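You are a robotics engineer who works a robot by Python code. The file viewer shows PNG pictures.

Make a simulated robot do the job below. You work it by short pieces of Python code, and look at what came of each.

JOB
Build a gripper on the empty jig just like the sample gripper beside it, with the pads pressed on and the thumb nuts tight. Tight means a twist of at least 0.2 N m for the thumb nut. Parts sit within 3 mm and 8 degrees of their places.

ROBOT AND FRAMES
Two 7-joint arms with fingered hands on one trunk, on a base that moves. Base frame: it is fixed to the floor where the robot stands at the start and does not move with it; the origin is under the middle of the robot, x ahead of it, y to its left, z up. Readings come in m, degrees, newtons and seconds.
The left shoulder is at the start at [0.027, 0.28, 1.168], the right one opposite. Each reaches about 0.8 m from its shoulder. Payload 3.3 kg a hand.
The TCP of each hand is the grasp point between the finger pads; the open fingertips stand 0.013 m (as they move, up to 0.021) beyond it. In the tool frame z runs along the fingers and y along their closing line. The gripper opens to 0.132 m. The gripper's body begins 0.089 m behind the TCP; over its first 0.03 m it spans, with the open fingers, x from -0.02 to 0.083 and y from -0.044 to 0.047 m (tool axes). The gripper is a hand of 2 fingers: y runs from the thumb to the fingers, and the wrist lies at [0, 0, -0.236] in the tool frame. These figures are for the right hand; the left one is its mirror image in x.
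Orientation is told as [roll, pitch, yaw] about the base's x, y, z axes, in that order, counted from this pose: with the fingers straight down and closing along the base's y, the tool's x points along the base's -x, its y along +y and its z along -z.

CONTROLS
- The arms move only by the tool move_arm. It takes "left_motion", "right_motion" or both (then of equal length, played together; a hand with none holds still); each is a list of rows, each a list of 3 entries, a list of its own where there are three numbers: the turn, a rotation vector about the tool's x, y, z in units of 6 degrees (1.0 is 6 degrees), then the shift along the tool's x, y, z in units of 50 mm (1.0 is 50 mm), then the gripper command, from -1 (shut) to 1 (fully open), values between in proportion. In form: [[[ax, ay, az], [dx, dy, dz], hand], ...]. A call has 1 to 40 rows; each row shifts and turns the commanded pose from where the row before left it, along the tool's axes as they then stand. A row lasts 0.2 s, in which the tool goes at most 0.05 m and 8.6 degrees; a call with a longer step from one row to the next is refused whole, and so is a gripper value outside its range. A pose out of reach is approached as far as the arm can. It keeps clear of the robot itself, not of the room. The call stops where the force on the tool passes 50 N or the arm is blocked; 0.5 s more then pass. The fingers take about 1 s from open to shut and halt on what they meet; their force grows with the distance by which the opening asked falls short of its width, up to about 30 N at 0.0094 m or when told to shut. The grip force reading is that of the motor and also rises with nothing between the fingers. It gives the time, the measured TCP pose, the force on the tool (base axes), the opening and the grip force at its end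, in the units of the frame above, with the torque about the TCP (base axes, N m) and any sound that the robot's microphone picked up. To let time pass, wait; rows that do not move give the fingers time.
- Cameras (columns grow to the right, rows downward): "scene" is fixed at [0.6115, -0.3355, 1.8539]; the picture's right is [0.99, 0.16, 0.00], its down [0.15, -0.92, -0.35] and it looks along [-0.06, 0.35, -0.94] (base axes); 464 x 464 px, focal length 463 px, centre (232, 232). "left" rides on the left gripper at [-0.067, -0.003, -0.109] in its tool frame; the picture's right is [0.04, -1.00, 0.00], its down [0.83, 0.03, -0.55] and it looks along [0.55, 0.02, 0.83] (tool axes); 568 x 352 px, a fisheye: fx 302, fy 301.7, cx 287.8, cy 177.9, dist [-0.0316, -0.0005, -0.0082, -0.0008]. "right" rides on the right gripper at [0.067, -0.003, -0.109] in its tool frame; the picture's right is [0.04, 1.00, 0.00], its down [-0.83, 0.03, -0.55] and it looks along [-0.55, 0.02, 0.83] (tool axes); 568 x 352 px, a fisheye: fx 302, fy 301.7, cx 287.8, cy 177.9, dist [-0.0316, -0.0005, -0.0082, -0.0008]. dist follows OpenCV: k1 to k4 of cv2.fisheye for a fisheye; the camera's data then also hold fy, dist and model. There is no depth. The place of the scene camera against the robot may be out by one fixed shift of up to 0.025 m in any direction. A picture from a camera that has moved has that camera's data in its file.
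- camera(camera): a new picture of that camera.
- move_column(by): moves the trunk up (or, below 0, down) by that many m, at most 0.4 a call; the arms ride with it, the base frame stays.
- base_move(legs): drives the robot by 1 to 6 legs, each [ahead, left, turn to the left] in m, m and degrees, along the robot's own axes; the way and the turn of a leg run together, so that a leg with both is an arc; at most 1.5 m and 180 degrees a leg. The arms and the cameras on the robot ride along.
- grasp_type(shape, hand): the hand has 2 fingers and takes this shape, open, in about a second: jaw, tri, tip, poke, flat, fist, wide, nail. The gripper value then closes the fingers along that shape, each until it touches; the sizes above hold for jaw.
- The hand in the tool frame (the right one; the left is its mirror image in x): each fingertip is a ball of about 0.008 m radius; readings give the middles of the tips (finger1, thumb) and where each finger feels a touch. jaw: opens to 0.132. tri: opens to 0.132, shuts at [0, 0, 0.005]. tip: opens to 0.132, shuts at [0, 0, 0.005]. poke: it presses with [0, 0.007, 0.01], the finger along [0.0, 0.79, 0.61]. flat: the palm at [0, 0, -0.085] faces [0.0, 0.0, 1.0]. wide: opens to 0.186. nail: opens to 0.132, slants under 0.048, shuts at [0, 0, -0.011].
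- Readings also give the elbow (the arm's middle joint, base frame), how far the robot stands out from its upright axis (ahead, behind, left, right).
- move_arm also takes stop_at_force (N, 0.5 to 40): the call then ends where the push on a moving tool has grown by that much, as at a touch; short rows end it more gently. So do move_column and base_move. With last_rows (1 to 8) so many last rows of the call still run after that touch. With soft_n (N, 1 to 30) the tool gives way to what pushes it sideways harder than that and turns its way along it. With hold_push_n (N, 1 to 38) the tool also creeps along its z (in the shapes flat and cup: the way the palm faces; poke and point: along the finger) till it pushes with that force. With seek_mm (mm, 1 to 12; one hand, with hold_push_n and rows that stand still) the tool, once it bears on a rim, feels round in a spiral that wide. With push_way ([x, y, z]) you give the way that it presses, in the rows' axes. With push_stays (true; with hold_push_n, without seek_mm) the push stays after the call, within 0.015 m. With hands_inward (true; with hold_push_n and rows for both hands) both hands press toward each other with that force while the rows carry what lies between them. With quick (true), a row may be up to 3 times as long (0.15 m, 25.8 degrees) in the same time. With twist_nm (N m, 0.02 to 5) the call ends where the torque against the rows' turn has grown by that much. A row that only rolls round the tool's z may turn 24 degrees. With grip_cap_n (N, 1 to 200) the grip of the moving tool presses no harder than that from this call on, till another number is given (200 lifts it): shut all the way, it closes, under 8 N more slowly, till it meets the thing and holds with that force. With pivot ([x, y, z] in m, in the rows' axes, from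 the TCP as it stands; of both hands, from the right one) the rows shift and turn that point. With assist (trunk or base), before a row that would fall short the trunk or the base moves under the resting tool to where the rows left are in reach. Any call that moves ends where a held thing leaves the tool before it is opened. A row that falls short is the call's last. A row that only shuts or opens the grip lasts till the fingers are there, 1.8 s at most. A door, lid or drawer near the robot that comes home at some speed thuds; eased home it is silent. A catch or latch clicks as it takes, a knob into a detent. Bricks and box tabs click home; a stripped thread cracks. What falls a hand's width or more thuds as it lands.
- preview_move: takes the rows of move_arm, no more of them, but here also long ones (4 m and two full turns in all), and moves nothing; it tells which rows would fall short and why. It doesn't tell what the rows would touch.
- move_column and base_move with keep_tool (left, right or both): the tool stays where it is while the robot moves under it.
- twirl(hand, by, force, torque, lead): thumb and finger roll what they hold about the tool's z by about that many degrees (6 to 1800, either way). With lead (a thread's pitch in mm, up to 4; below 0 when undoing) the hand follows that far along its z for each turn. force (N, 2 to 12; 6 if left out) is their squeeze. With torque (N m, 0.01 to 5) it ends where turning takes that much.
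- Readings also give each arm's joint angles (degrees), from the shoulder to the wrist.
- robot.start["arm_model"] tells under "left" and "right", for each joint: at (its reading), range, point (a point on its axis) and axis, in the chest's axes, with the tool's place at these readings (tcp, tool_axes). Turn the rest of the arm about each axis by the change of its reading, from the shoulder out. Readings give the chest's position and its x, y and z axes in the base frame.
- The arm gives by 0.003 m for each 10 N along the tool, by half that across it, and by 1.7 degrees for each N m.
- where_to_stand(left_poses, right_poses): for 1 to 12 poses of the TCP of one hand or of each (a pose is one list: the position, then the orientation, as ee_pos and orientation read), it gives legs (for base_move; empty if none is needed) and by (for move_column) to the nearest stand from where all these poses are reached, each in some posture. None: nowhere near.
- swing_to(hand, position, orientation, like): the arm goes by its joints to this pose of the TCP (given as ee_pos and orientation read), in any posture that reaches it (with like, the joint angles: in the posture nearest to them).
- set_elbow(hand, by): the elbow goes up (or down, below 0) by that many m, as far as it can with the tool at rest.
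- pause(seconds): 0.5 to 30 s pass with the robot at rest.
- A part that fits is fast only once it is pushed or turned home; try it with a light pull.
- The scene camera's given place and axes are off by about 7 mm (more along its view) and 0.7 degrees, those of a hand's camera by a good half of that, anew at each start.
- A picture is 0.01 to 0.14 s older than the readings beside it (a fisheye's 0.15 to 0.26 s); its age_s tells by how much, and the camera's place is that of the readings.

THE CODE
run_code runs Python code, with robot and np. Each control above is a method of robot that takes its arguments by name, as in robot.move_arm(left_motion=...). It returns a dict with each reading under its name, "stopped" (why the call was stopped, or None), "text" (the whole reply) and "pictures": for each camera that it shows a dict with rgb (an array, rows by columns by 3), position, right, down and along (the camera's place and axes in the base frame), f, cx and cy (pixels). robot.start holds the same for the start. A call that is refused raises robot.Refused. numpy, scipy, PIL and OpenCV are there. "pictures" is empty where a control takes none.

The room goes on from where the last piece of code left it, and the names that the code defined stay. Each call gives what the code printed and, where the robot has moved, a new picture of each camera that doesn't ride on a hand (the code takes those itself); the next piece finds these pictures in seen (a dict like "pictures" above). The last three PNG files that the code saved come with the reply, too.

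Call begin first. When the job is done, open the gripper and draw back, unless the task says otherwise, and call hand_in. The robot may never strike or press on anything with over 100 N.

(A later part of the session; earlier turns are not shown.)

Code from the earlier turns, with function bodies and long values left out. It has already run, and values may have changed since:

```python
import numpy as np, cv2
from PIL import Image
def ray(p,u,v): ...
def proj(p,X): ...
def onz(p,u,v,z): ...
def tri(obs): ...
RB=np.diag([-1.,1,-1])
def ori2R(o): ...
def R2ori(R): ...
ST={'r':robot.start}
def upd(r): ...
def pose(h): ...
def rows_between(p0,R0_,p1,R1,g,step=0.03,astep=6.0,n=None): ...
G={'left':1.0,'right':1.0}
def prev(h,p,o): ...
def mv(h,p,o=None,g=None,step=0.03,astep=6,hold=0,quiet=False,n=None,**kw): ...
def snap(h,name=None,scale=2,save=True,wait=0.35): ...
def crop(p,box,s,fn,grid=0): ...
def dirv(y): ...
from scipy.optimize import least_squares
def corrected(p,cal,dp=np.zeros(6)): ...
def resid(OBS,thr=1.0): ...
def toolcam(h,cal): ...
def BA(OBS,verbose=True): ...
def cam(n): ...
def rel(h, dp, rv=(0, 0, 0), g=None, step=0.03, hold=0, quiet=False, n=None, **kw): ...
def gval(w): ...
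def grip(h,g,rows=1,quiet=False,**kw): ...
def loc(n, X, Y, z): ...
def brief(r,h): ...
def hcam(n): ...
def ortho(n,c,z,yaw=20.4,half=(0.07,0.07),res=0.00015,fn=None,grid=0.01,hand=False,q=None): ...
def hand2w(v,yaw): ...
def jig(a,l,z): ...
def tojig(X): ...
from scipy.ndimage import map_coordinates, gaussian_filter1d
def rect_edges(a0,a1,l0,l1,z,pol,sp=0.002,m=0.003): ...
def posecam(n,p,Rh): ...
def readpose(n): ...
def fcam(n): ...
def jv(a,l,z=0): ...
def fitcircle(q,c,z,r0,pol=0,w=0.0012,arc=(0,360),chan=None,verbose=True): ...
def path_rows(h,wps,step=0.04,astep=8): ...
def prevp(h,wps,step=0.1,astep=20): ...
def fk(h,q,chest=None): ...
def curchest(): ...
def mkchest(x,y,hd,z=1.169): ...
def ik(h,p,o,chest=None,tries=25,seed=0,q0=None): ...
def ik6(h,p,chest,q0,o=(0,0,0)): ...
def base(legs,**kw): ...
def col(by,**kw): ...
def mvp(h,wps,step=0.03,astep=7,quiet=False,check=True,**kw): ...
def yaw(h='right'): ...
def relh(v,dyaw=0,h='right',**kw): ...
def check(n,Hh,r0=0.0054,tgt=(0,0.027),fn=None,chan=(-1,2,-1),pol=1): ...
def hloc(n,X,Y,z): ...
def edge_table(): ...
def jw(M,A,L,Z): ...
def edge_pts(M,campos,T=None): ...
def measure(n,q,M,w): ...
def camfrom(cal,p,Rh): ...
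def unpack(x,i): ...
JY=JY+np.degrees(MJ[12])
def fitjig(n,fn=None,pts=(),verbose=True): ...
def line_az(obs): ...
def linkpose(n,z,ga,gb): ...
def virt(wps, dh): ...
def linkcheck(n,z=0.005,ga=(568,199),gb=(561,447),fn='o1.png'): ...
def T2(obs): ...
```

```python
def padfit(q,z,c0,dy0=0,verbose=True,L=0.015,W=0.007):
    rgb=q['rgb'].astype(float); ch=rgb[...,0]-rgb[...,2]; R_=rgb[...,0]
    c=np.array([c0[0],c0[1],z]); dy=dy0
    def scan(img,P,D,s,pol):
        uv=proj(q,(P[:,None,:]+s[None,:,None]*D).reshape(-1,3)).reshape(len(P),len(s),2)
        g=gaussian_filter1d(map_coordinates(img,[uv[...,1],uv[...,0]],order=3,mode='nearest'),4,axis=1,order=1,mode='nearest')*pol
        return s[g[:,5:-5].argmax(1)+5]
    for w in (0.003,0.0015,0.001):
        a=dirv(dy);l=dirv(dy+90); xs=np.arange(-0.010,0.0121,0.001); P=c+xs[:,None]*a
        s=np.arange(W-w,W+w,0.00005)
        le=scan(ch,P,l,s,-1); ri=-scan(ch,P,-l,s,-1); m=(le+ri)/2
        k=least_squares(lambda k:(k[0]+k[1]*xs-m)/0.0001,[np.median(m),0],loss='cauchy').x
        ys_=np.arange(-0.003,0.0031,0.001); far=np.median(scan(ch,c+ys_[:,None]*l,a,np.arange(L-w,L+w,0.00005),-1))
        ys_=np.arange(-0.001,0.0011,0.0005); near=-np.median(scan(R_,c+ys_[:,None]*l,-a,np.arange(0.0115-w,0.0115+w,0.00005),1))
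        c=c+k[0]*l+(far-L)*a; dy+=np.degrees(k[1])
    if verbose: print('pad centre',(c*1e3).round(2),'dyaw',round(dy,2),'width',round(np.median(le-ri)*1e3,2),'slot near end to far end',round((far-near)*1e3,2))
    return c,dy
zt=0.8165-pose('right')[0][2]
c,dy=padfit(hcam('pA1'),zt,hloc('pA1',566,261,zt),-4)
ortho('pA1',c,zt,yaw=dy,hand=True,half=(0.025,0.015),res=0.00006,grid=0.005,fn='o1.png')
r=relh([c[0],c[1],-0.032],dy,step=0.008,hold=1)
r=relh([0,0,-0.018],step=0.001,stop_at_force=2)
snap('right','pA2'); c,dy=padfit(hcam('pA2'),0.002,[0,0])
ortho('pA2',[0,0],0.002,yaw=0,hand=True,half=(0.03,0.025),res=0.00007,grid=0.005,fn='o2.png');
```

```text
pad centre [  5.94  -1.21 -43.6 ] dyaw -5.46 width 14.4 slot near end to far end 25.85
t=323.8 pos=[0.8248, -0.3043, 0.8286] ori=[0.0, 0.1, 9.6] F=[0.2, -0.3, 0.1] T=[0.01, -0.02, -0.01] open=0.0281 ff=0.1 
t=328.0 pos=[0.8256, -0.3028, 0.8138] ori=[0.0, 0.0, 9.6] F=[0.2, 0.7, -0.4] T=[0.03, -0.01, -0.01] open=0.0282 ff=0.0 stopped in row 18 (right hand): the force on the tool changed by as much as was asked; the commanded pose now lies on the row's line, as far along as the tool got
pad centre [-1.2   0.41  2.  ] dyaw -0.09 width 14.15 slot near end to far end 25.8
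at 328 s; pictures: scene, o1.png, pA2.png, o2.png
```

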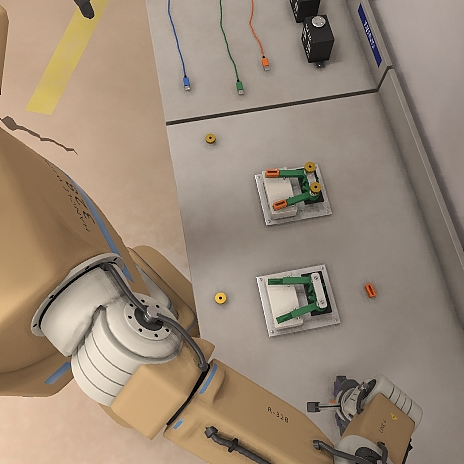

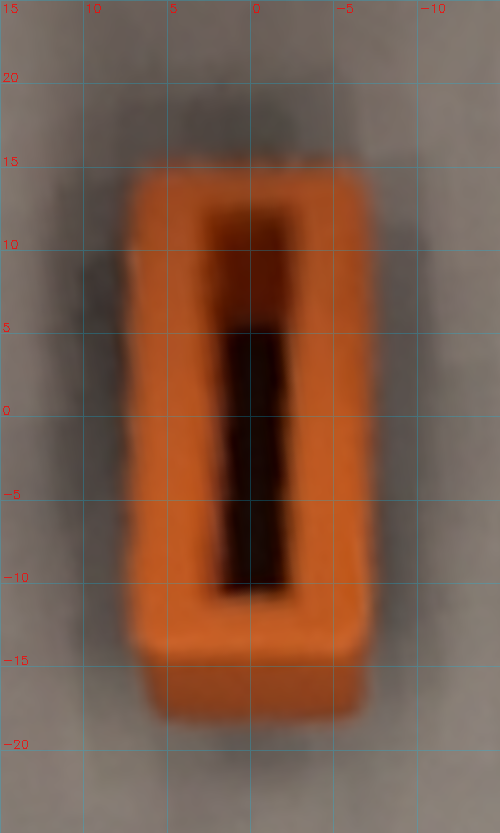

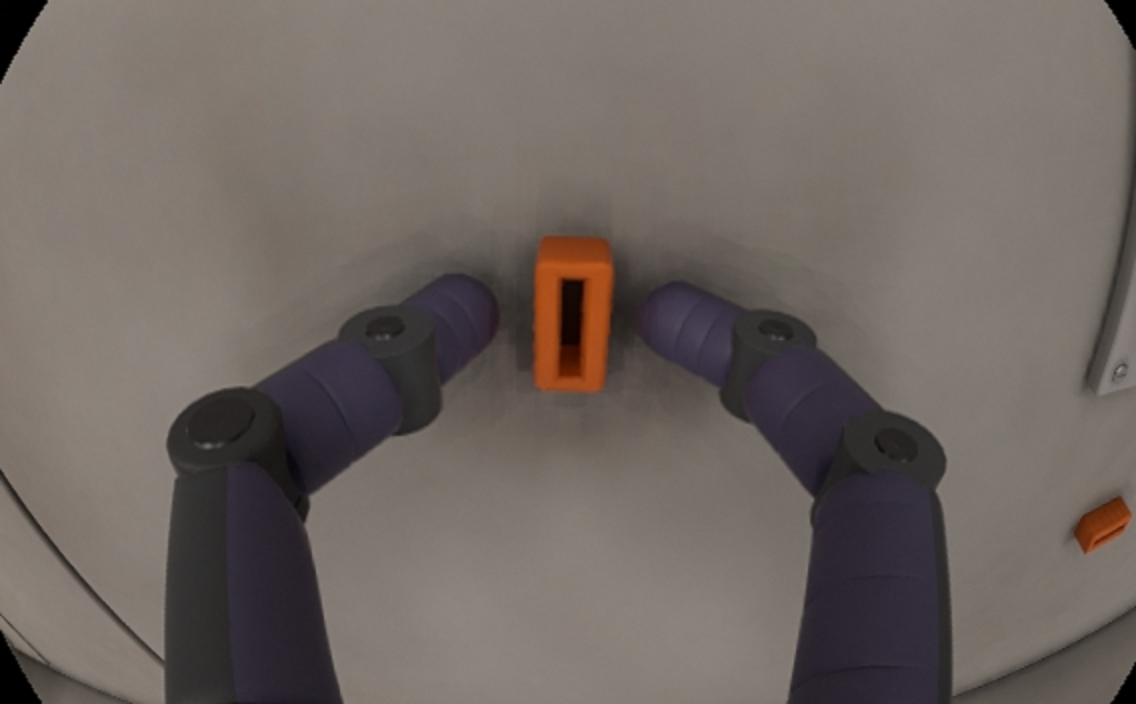

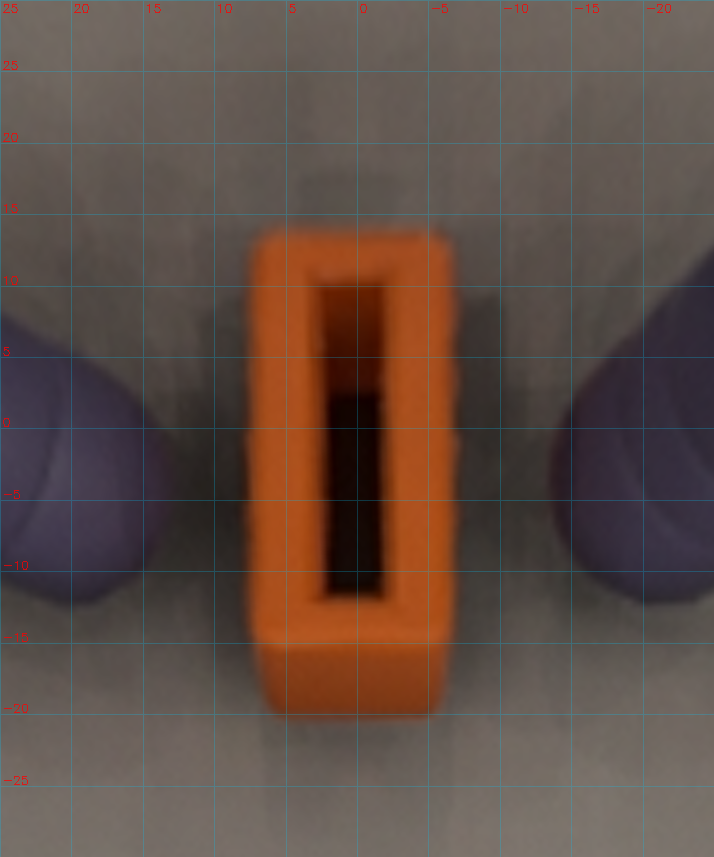

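```python
r=relh([0.0007,0.0006,0.0005],hold=1)
r=grip('right',gval(0.020),rows=3)
r=grip('right',-1,rows=2,grip_cap_n=6)
r=grip('right',-1,rows=3,grip_cap_n=18)
snap('right','pA3',save=False); padfit(hcam('pA3'),-0.0008,[0,0])
r=rel('right',[0,0,0.03],step=0.008,hold=2)
snap('right','pA4'); c,dy=padfit(hcam('pA4'),-0.0008,[0,0])
ortho('pA4',[0,0],-0.0008,yaw=0,hand=True,half=(0.03,0.025),res=0.00007,grid=0.005,fn='o2.png');
TR=jig(-0.0847,-0.0414,0); yP=JY+180+9.7
prevp('right',[([0.80,-0.27,0.90],[0,0,60]),([0.72,-0.2,0.90],[0,0,140]),([TR[0],TR[1],0.90],[0,0,yP]),([TR[0],TR[1],0.86],[0,0,yP])],0.04,10)
```

```text
t=328.4 pos=[0.8257, -0.3027, 0.8138] ori=[0.0, 0.0, 9.6] F=[0.5, -0.3, 0.8] T=[0.0, 0.02, 0.01] open=0.0282 ff=0.0 
t=329.6 pos=[0.8257, -0.3026, 0.8138] ori=[0.0, 0.0, 9.6] F=[-0.6, -0.7, 0.1] T=[0.02, 0.05, 0.0] open=0.0199 ff=0.1 right_mean force: [-0.14, 0.07, 0.01]
[[0.0005, 0.0185, 0.0052], [0.0003, -0.0178, 0.005]]
t=330.8 pos=[0.8252, -0.3026, 0.8153] ori=[0.0, 0.0, 9.6] F=[-0.3, -0.4, 0.6] T=[-0.02, 0.04, -0.01] open=0.0108 ff=6.0 right_mean force: [-0.12, -0.04, 0.17]|right_touch: [[0.0002, 0.008, 0.0047], [0.0004, -0.0065, 0.0051]]
[[0.0002, 0.0144, 0.005], [0.0, -0.0131, 0.0036]]
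t=331.5 pos=[0.8252, -0.3027, 0.8153] ori=[0.0, 0.0, 9.6] F=[0.0, 0.2, 0.4] T=[0.0, 0.03, 0.05] open=0.0104 ff=17.5 right_mean force: [0.27, 0.31, -0.07]|right_touch: [[0.0006, 0.0079, 0.0044], [0.0002, -0.0059, 0.0039]]
[[0.0002, 0.0127, 0.0048], [0.0004, -0.0124, 0.0041]]
pad centre [ 1.35  1.24 -0.8 ] dyaw 0.14 width 14.45 slot near end to far end 26.45
t=332.8 pos=[0.8255, -0.3031, 0.845] ori=[0.0, 0.0, 9.6] F=[0.0, 0.2, 0.2] T=[0.0, 0.0, 0.0] open=0.0104 ff=18.3 right_mean force: [-0.45, -0.24, -0.22]|right_touch: [[-0.0001, 0.0083, 0.0056], [-0.0005, -0.0062, 0.0038]]
pad centre [ 1.35  1.21 -0.8 ] dyaw 0.33 width 14.4 slot near end to far end 26.55
25 rows: every row is in reach
at 333 s; pictures: scene, pA4.png, o2.png
```

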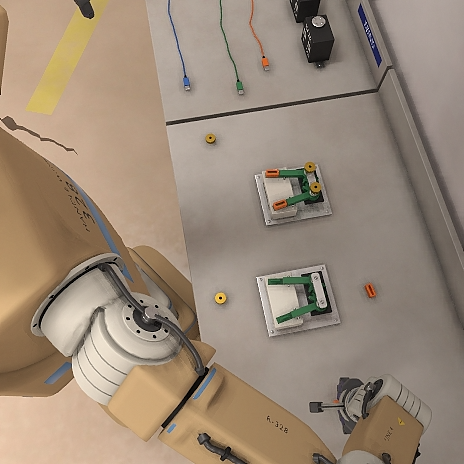

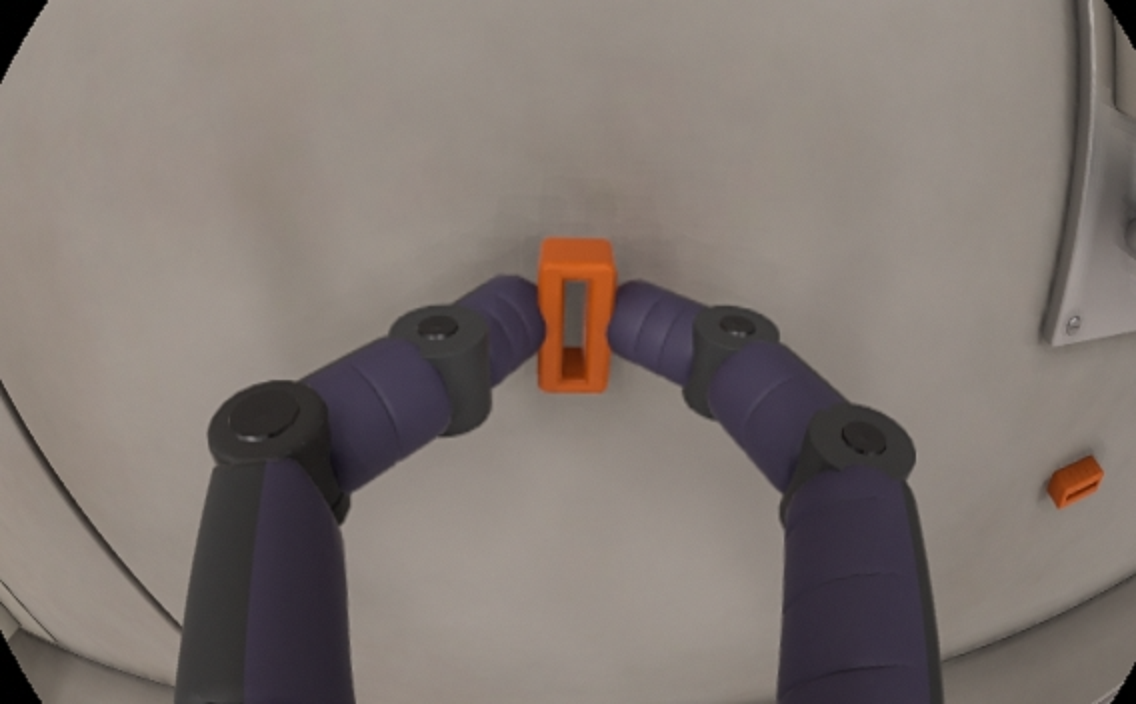

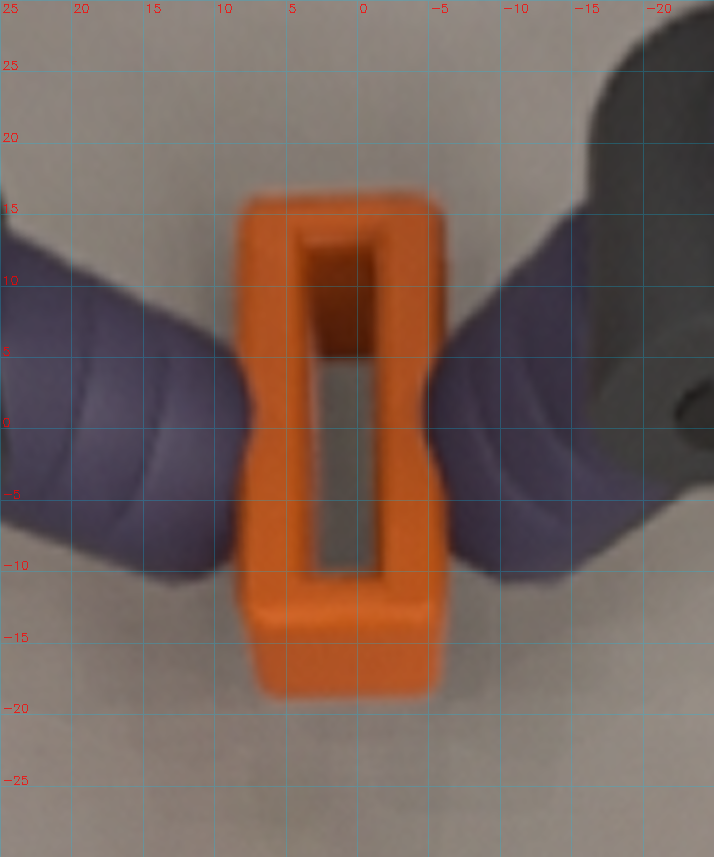

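```python
Hp=np.array([0.0013,0.0011,-0.0008])
t=TR-hand2w([Hp[0],Hp[1],0],yP)
r=mvp('right',[([0.80,-0.27,0.895],[0,0,60]),([0.72,-0.2,0.90],[0,0,140]),([t[0],t[1],0.90],[0,0,yP-0.2]),([t[0],t[1],0.879],[0,0,yP-0.2])],step=0.02)
def padcheck(n,sg,fn='o2.png'):
    snap('right',n); p,Rh=fitjig(n); c,dy=padfit(hcam(n),Hp[2],Hp)
    X=tojig(p+Rh@c); e=np.array([-0.0847,sg*0.0414])-X[:2]
    ang=(180-sg*9.7)-((R2ori(Rh@RB)[2]-JY)%360+dy)
    print('pad in jig',(X*1e3).round(2),'need',(e*1e3).round(2),'turn',round(ang,2))
    a=ortho(n,[-0.01,0],Hp[2],yaw=0,hand=True,half=(0.04,0.015),res=0.00007,grid=0.005)
    b=ortho(n,[-0.01,0],0.8577-p[2],yaw=0,hand=True,half=(0.04,0.015),res=0.00007,grid=0.005)
    Image.fromarray(np.hstack([a,b])).save(fn); return e,ang
e,ang=padcheck('pA5',-1)
```

```text
t=340.0 pos=[0.6859, -0.1493, 0.8782] ori=[0.1, 0.1, -149.9] F=[0.1, 0.0, -0.9] T=[0.0, 0.02, 0.0] open=0.0104 ff=17.9 right_touch: [[0.0002, 0.0084, 0.0053], [-0.0001, -0.0067, 0.0032]]
[59.8, 60.0, -93.2, 112.5, -67.2, -25.0, -107.3]
pA5 n 86 med px 0.25 corr mm [-0.34 -0.59  1.11] | TCP in jig [-84.57 -41.47 878.47] ori [   0.11    0.06 -150.01]
pad centre [ 1.5   1.17 -0.8 ] dyaw -0.14 width 14.5 slot near end to far end 26.5
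pad in jig [-85.86 -42.87 877.67] need [1.16 1.47] turn 0.4
at 340 s; pictures: scene, pA5.png, o2.png
```

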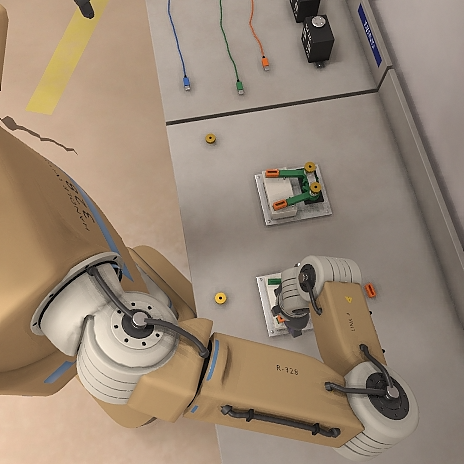

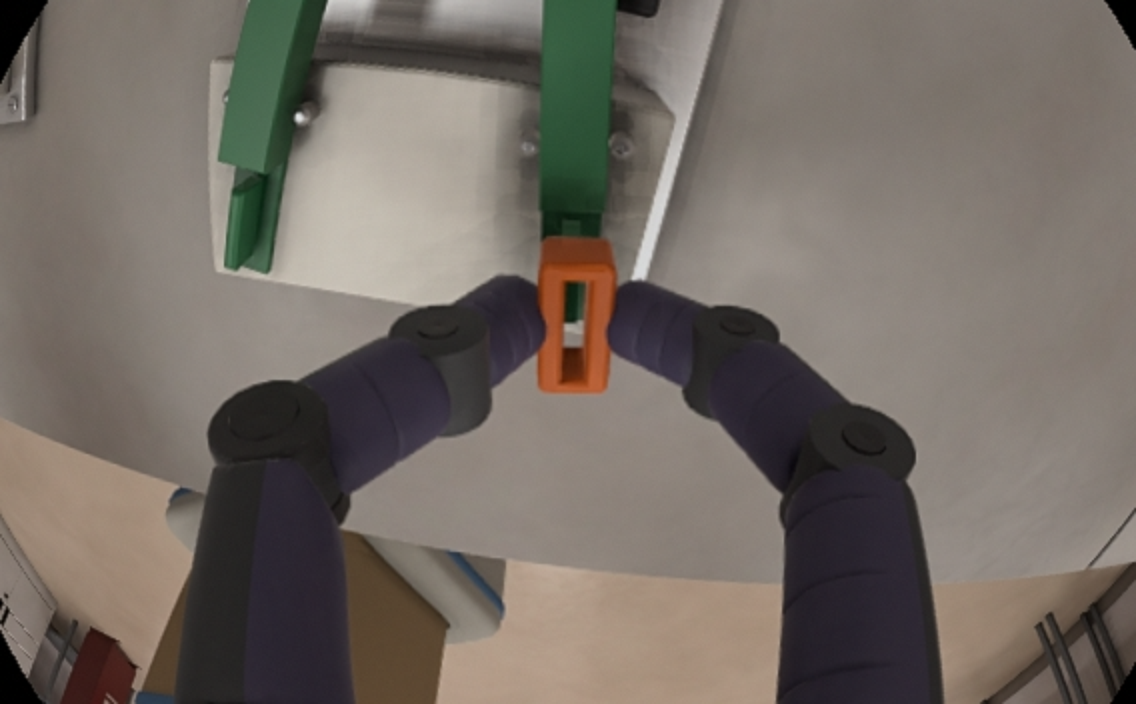

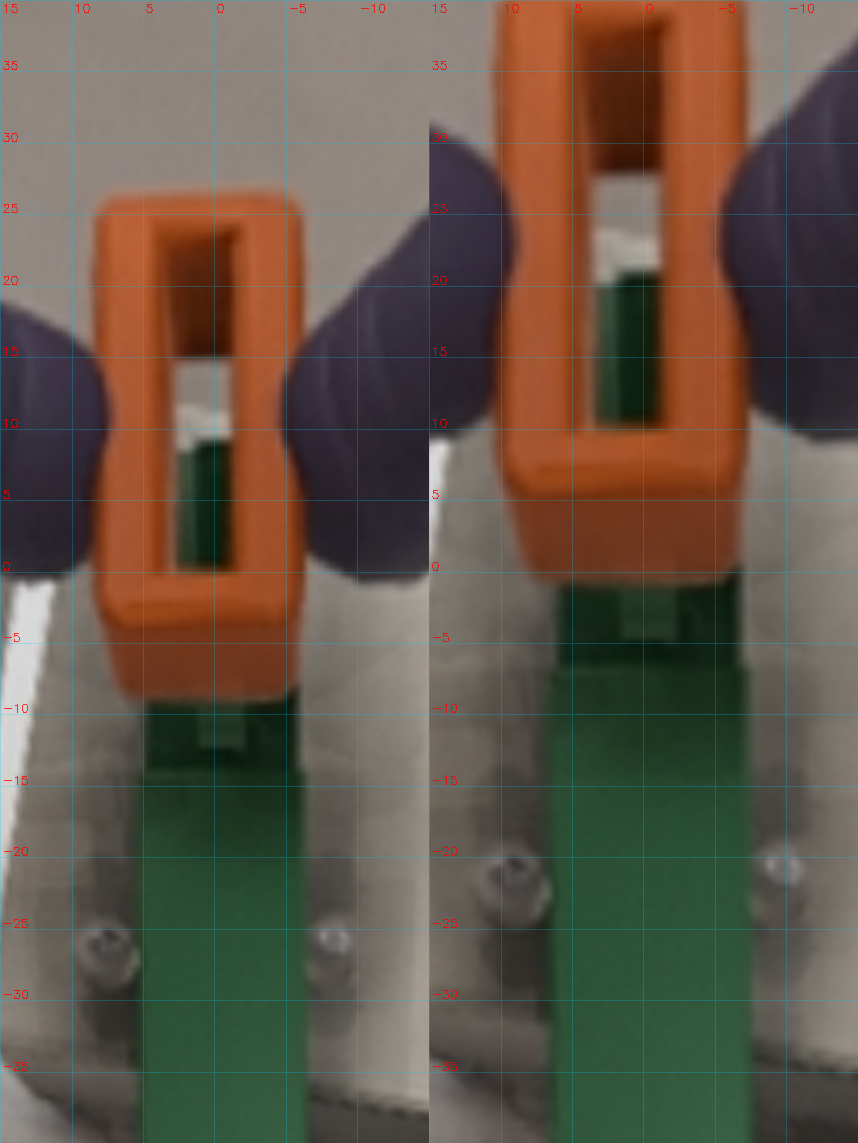

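```python
r=relh([-0.0013,-0.0014,-0.004],0.3,hold=1,step=0.002)
e,ang=padcheck('pA6',-1)
```

```text
t=340.8 pos=[0.6864, -0.1478, 0.8752] ori=[0.1, 0.0, -149.5] F=[0.7, -0.5, 0.6] T=[-0.03, -0.02, 0.0] open=0.0104 ff=17.9 right_touch: [[-0.0001, 0.0074, 0.0047], [-0.0001, -0.0056, 0.0035]]
pA6 n 79 med px 0.2 corr mm [0.32 0.2  0.24] | TCP in jig [-82.64 -39.76 874.69] ori [   0.11   -0.04 -149.6 ]
pad centre [ 1.5   1.17 -0.8 ] dyaw -0.19 width 14.5 slot near end to far end 26.45
pad in jig [-83.92 -41.17 873.89] need [-0.78 -0.23] turn 0.04
at 341 s; pictures: scene, pA6.png, o2.png
```

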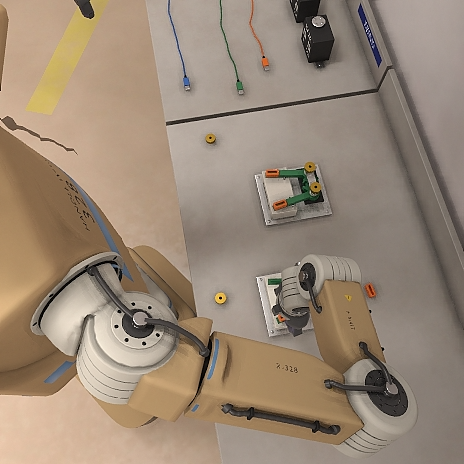

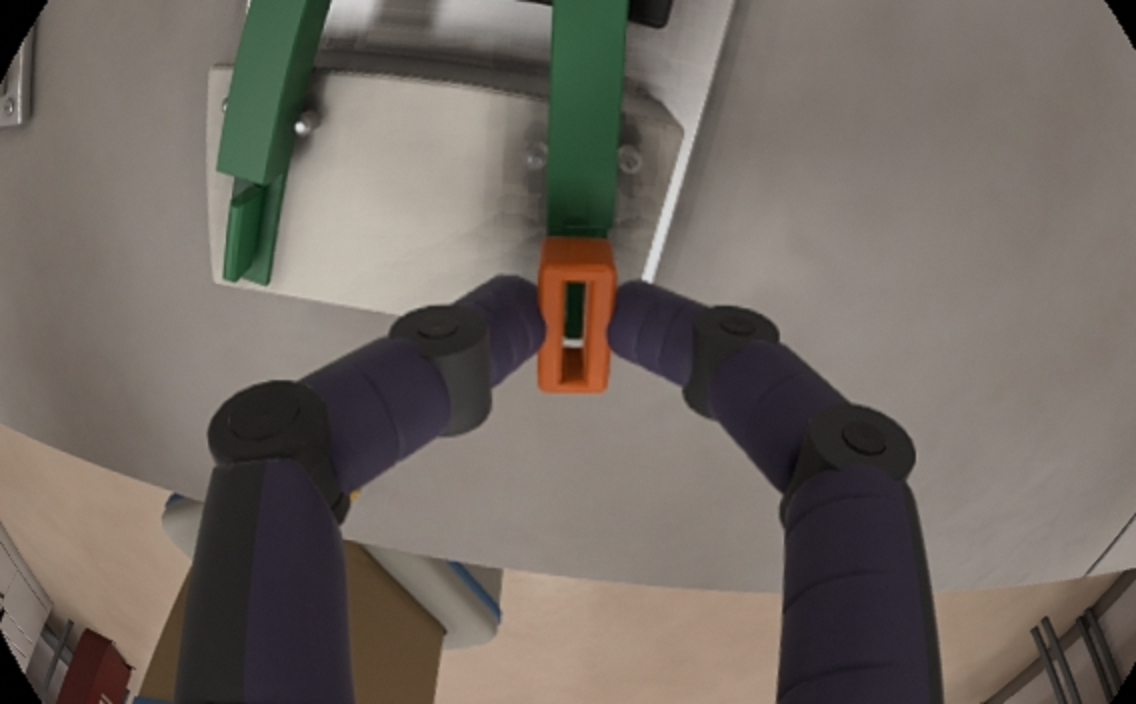

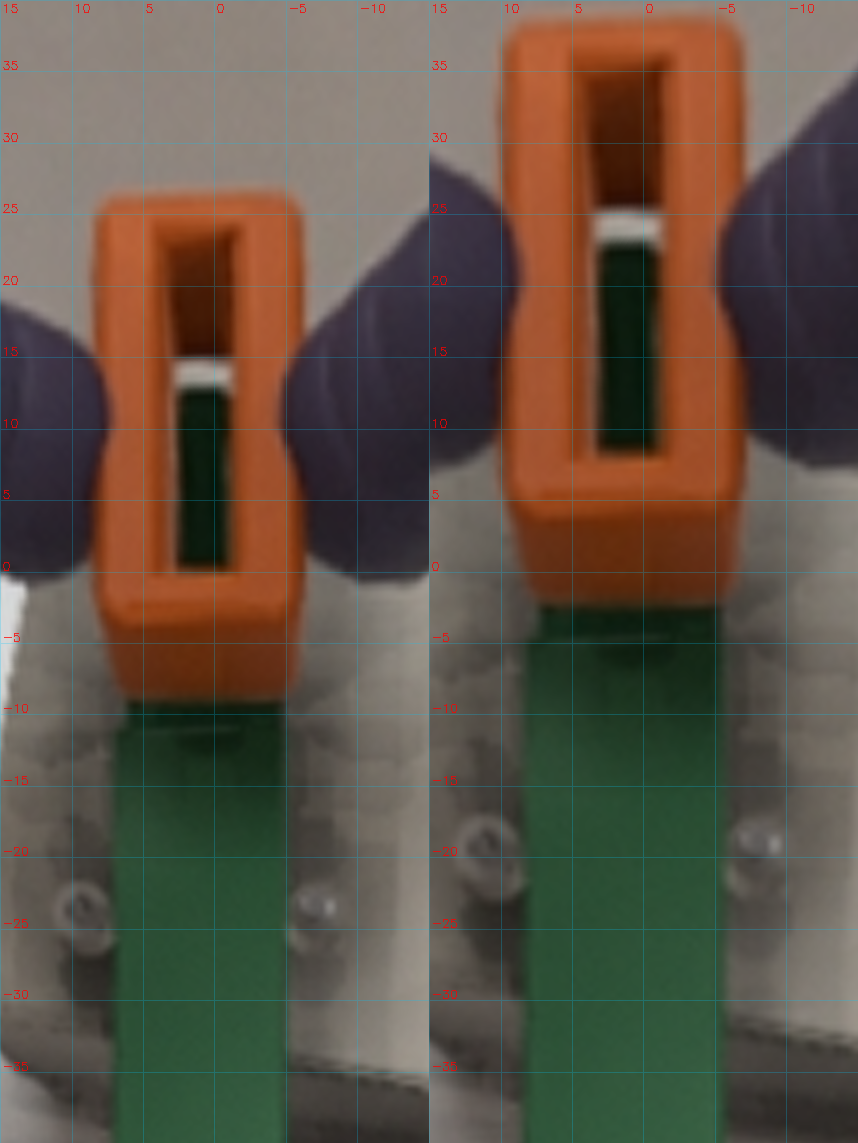

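```python
r=relh([0.0005,0,-0.0005],hold=1)
r=relh([0,0,-0.012],step=0.0007,stop_at_force=4)
e,ang=padcheck('pA7',-1)
```

```text
t=341.3 pos=[0.6864, -0.1477, 0.8752] ori=[0.1, 0.0, -149.6] F=[-0.4, 0.4, 0.0] T=[0.0, 0.02, -0.01] open=0.0104 ff=18.2 right_touch: [[0.0002, 0.0081, 0.0054], [0.0005, -0.0053, 0.004]]
t=345.2 pos=[0.6861, -0.1476, 0.8622] ori=[0.1, 0.0, -149.6] F=[-2.5, -1.0, 0.4] T=[-0.02, 0.0, -0.03] open=0.0106 ff=17.3 right_touch: [[0.0001, 0.0085, 0.005], [-0.0003, -0.0061, 0.0043]]
pA7 n 84 med px 0.28 corr mm [-1.18  0.78 -1.42] | TCP in jig [-84.52 -38.41 860.57] ori [   0.09   -0.03 -149.64]
pad centre [ 1.95  0.99 -0.8 ] dyaw -0.38 width 14.45 slot near end to far end 26.95
pad in jig [-86.27 -39.72 859.78] need [ 1.57 -1.68] turn 0.27
at 345 s; pictures: scene, pA7.png, o2.png
```

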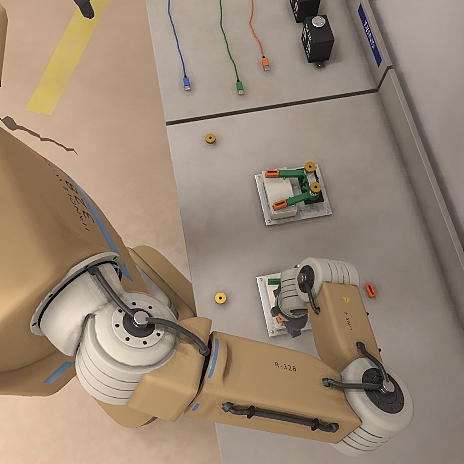

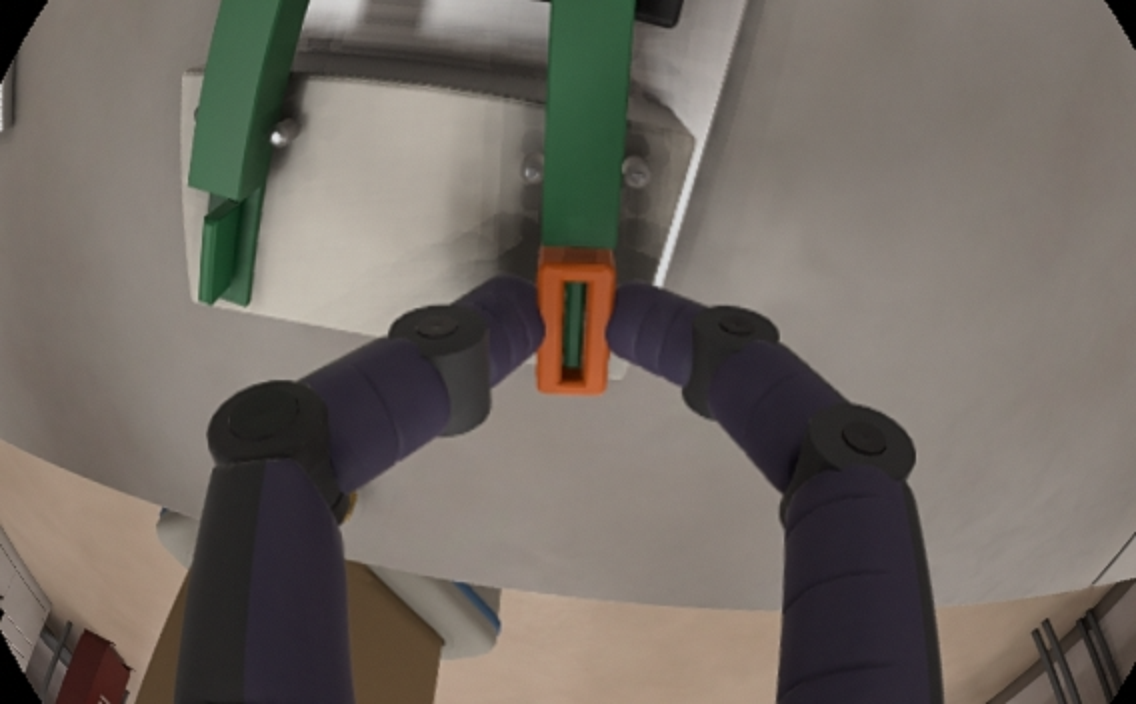

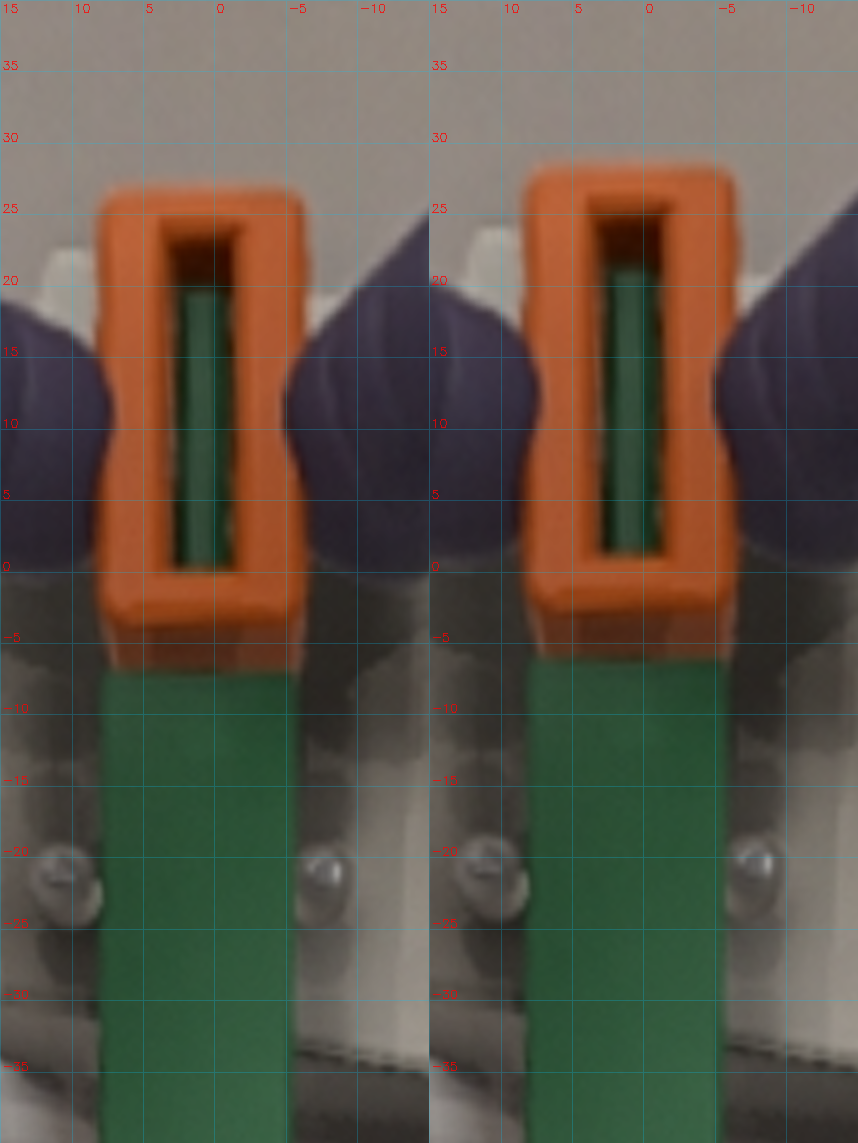

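```python
r=relh([-0.0005,0,0],hold=1,quiet=True)
for i in range(8):
    r=relh([0,0,-0.001],hold=3,quiet=True)
    print(r['right_ee_pos'],r['right_mean force'],r['right_fingertips'],[l for l in r['text'].split('\n') if 'sound' in l or 'click' in l or 'heard' in l])
    if r['right_mean force'][2]>12: break
e,ang=padcheck('pA8',-1)
```

```text
[0.6863, -0.1486, 0.8609] [-1.92, -2.02, 3.84] [[0.0002, 0.0127, 0.0048], [0.0004, -0.0124, 0.0041]] ['heard: snap']
[0.6864, -0.1484, 0.8607] [-2.85, -3.53, 5.28] [[0.0002, 0.0127, 0.0048], [0.0004, -0.0124, 0.0041]] []
[0.6862, -0.1485, 0.8604] [-1.95, -2.93, 7.66] [[-0.0002, 0.013, 0.0038], [0.0004, -0.0124, 0.0041]] []
[0.686, -0.1472, 0.8617] [-1.51, -3.92, 10.76] [[-0.0002, 0.013, 0.0038], [0.0004, -0.0124, 0.0041]] []
[0.6859, -0.1472, 0.8617] [-1.58, -3.96, 10.5] [[-0.0002, 0.013, 0.0038], [0.0004, -0.0124, 0.0041]] []
[0.6859, -0.1472, 0.8613] [-1.57, -3.5, 12.97] [[-0.0002, 0.013, 0.0038], [0.0004, -0.0124, 0.0041]] []
pA8 n 91 med px 0.39 corr mm [-0.99  0.75 -1.84] | TCP in jig [-84.22 -38.46 858.67] ori [   0.2     0.03 -149.6 ]
pad centre [ 3.    1.05 -0.8 ] dyaw -0.63 width 14.65 slot near end to far end 27.0
pad in jig [-87.   -40.01 857.88] need [ 2.3  -1.39] turn 0.49
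at 351 s; pictures: scene, pA8.png, o2.png
```

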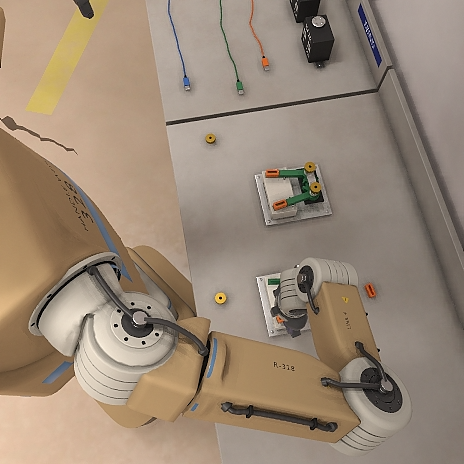

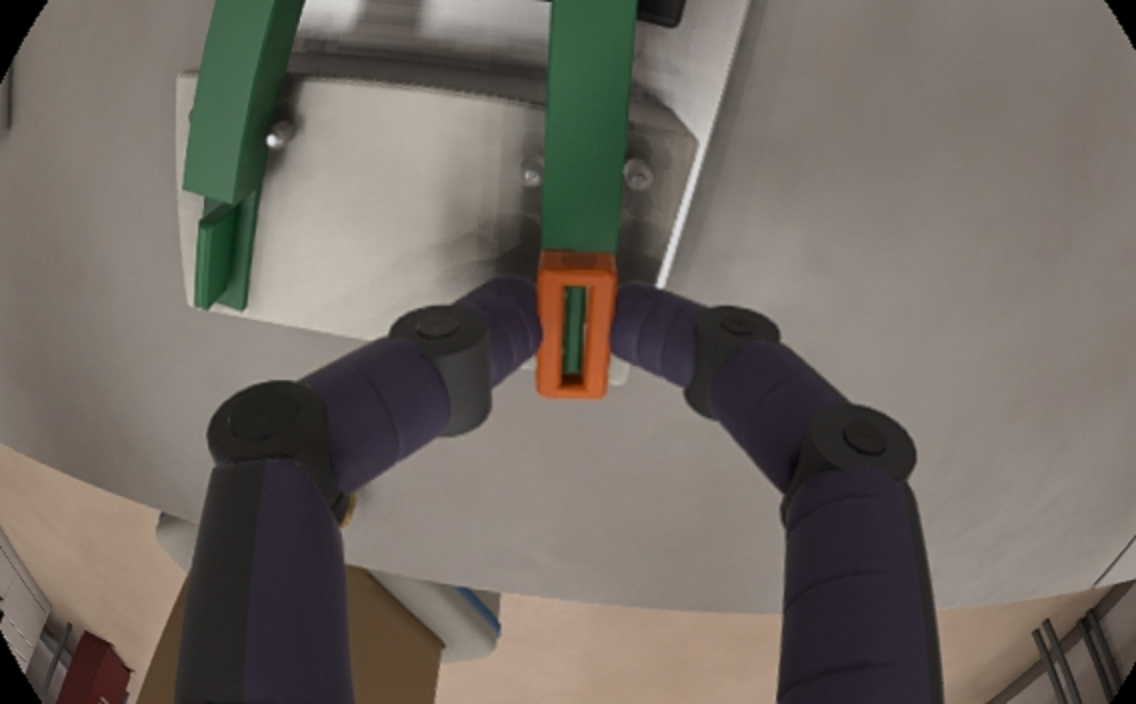

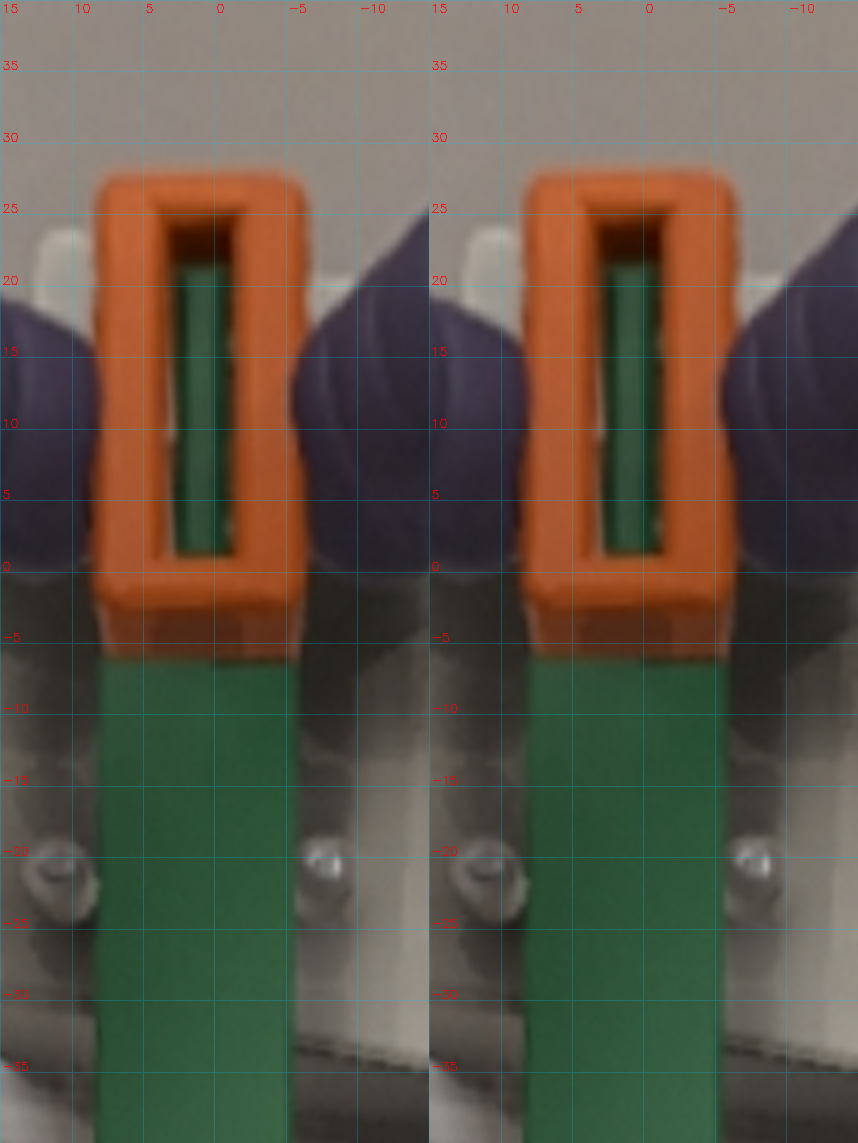

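```python
r=relh([0,0,0.0035],hold=2)
r=grip('right',gval(0.028),rows=4)
r=relh([0,0,0.055],step=0.008)
snap('right','pA9')
X,_=tri([(cam('j8'),510/2,586/2),(cam('j1'),255/2,76/2),(cam('j4'),199/2,203/2)]); print(X)
prevp('right',[([0.80,-0.10,0.915],[0,0,160]),([X[0],X[1],0.90],[0,0,120]),([X[0],X[1],0.813],[0,0,120])],0.03,10)
```

```text
t=351.7 pos=[0.6859, -0.1473, 0.8619] ori=[0.1, 0.1, -149.6] F=[-1.6, -3.0, 7.0] T=[-0.03, 0.01, -0.02] open=0.0112 ff=18.1 right_mean force: [-1.85, -2.49, 6.33]|right_touch: [[0.0, 0.0078, 0.0045], [-0.0006, -0.006, 0.0043]]
t=354.5 pos=[0.6863, -0.1473, 0.8618] ori=[0.1, 0.1, -149.6] F=[-0.2, 0.9, -0.4] T=[0.0, -0.01, 0.0] open=0.0293 ff=0.0 right_mean force: [-0.4, -0.2, 0.88]
[[-0.0001, 0.0223, 0.0059], [0.0004, -0.022, 0.005]]
t=356.3 pos=[0.6874, -0.1459, 0.9153] ori=[0.0, 0.1, -149.6] F=[-0.1, 0.3, 0.5] T=[-0.01, 0.03, 0.02] open=0.0293 ff=0.0 
[ 0.8743 -0.0461  0.813 ]
14 rows: every row is in reach
at 356 s; pictures: scene, pA9.png
```

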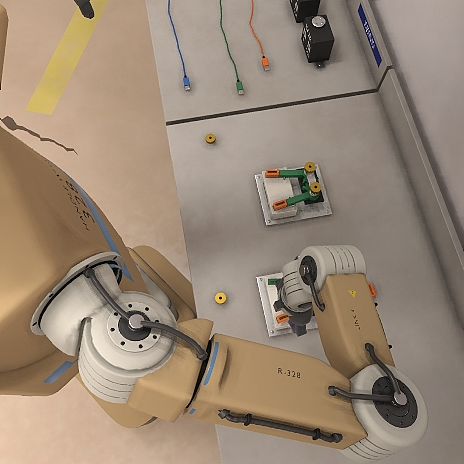

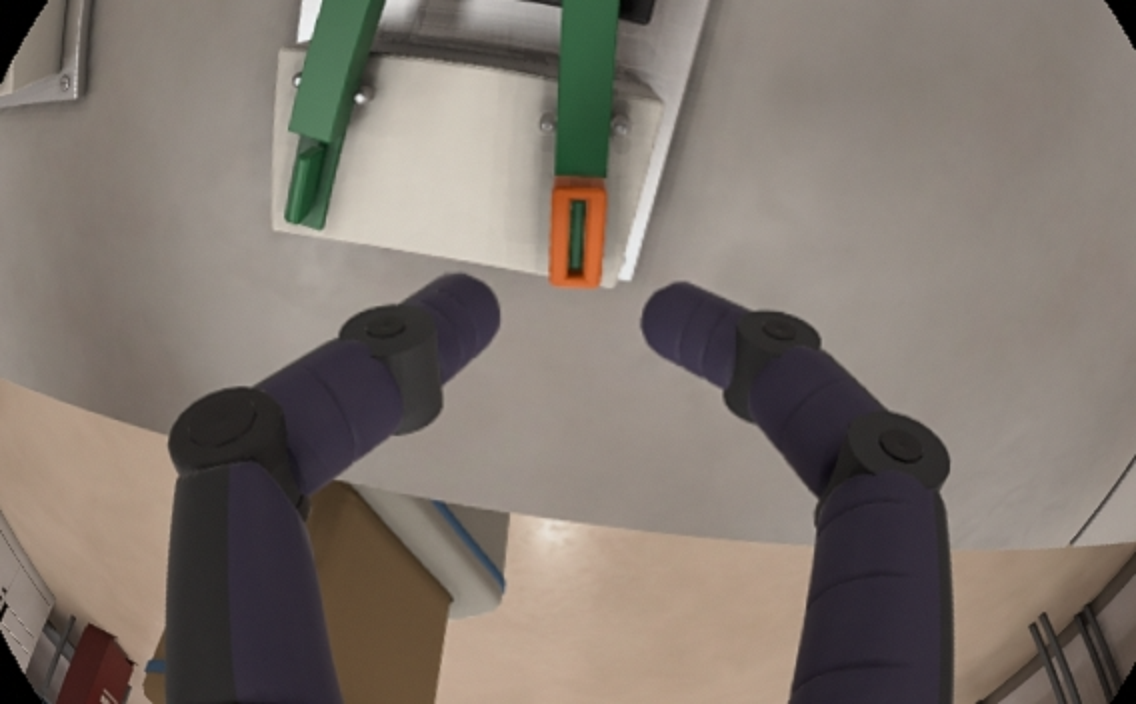

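```python
r=mvp('right',[([0.80,-0.10,0.92],[0,0,160]),([X[0],X[1],0.90],[0,0,120]),([X[0],X[1],0.85],[0,0,120])])
snap('right','pB1')
zt=0.8135-pose('right')[0][2]
ortho('pB1',[0,0],zt,yaw=0,hand=True,half=(0.03,0.025),res=0.00007,grid=0.005,fn='o2.png');
```

```text
t=360.1 pos=[0.8747, -0.0454, 0.8495] ori=[0.0, -0.2, 119.9] F=[0.2, 0.0, -0.1] T=[0.01, -0.04, -0.01] open=0.0293 ff=0.0 
[69.0, 22.5, -121.1, 16.7, -55.6, 28.7, -56.1]
at 360 s; pictures: scene, pB1.png, o2.png
```

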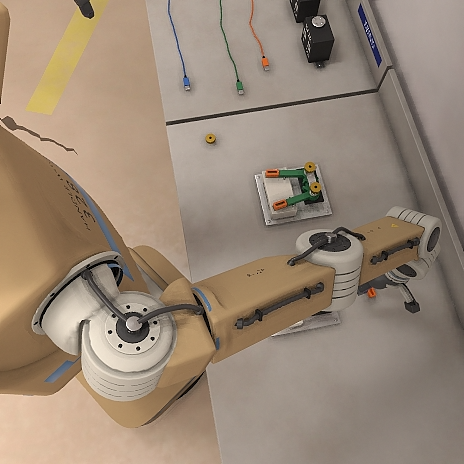

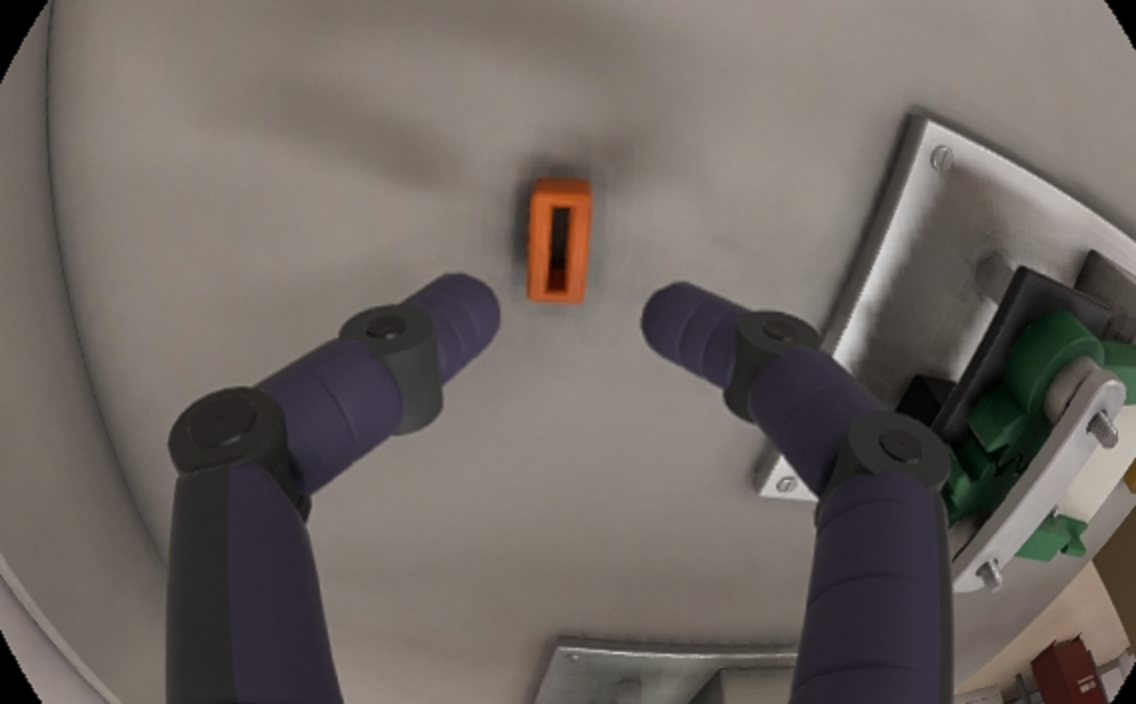

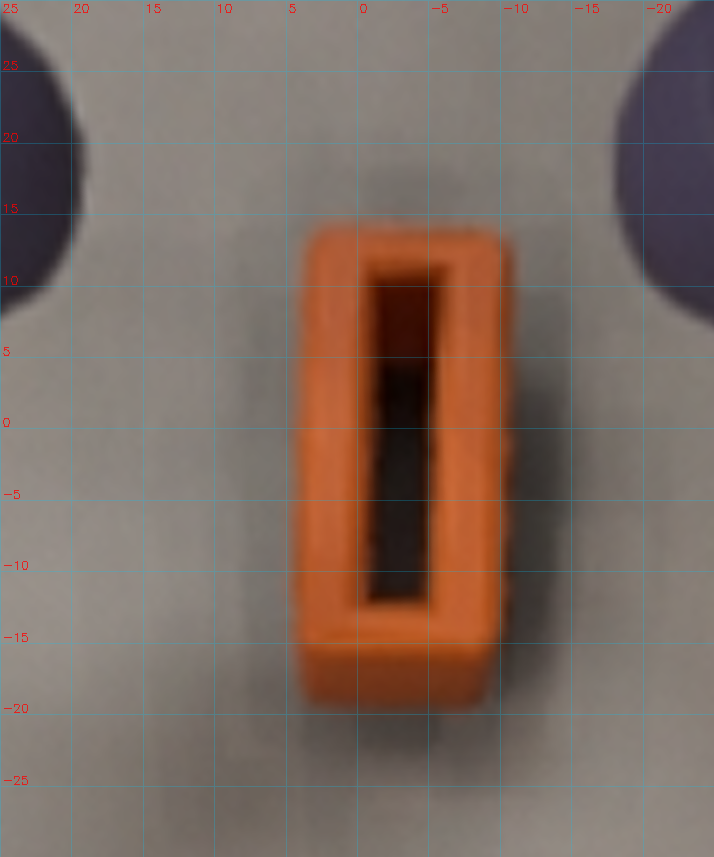

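```python
c,dy=padfit(hcam('pB1'),zt,[-0.001,-0.003],-1)
r=relh([c[0],c[1]-0.0003,0],dy,hold=1)
col(-0.028,stop_at_force=3)
r=relh([0,0,-0.014],step=0.001,stop_at_force=2); print(r['right_joint angles'])
snap('right','pB2'); c,dy=padfit(hcam('pB2'),-0.0003,[0,0])
```

```text
pad centre [ -0.9   -3.12 -36.  ] dyaw -1.7 width 14.6 slot near end to far end 26.25
t=360.9 pos=[0.8788, -0.0449, 0.8501] ori=[0.1, -0.2, 118.4] F=[-0.4, -0.3, -0.7] T=[0.01, -0.01, 0.02] open=0.0293 ff=0.1 
col chest [0.2411, -0.1539, 1.3225] R [0.8771, -0.0462, 0.8217] [0.0, -0.3, 118.4] [72.3, 25.4, -131.8, 27.2, -46.4, 31.7, -42.3] stopped None
t=365.8 pos=[0.8778, -0.0451, 0.8147] ori=[0.1, -0.3, 118.4] F=[-0.4, 0.2, 0.1] T=[0.0, 0.04, -0.01] open=0.0294 ff=0.1 stopped in row 10 (right hand): the force on the tool changed by as much as was asked; the commanded pose now lies on the row's line, as far along as the tool got
[70.5, 23.7, -134.3, 23.6, -44.3, 34.6, -40.9]
pad centre [ 0.75  0.45 -0.3 ] dyaw -0.16 width 14.45 slot near end to far end 26.15
at 366 s; pictures: scene, pB2.png
```

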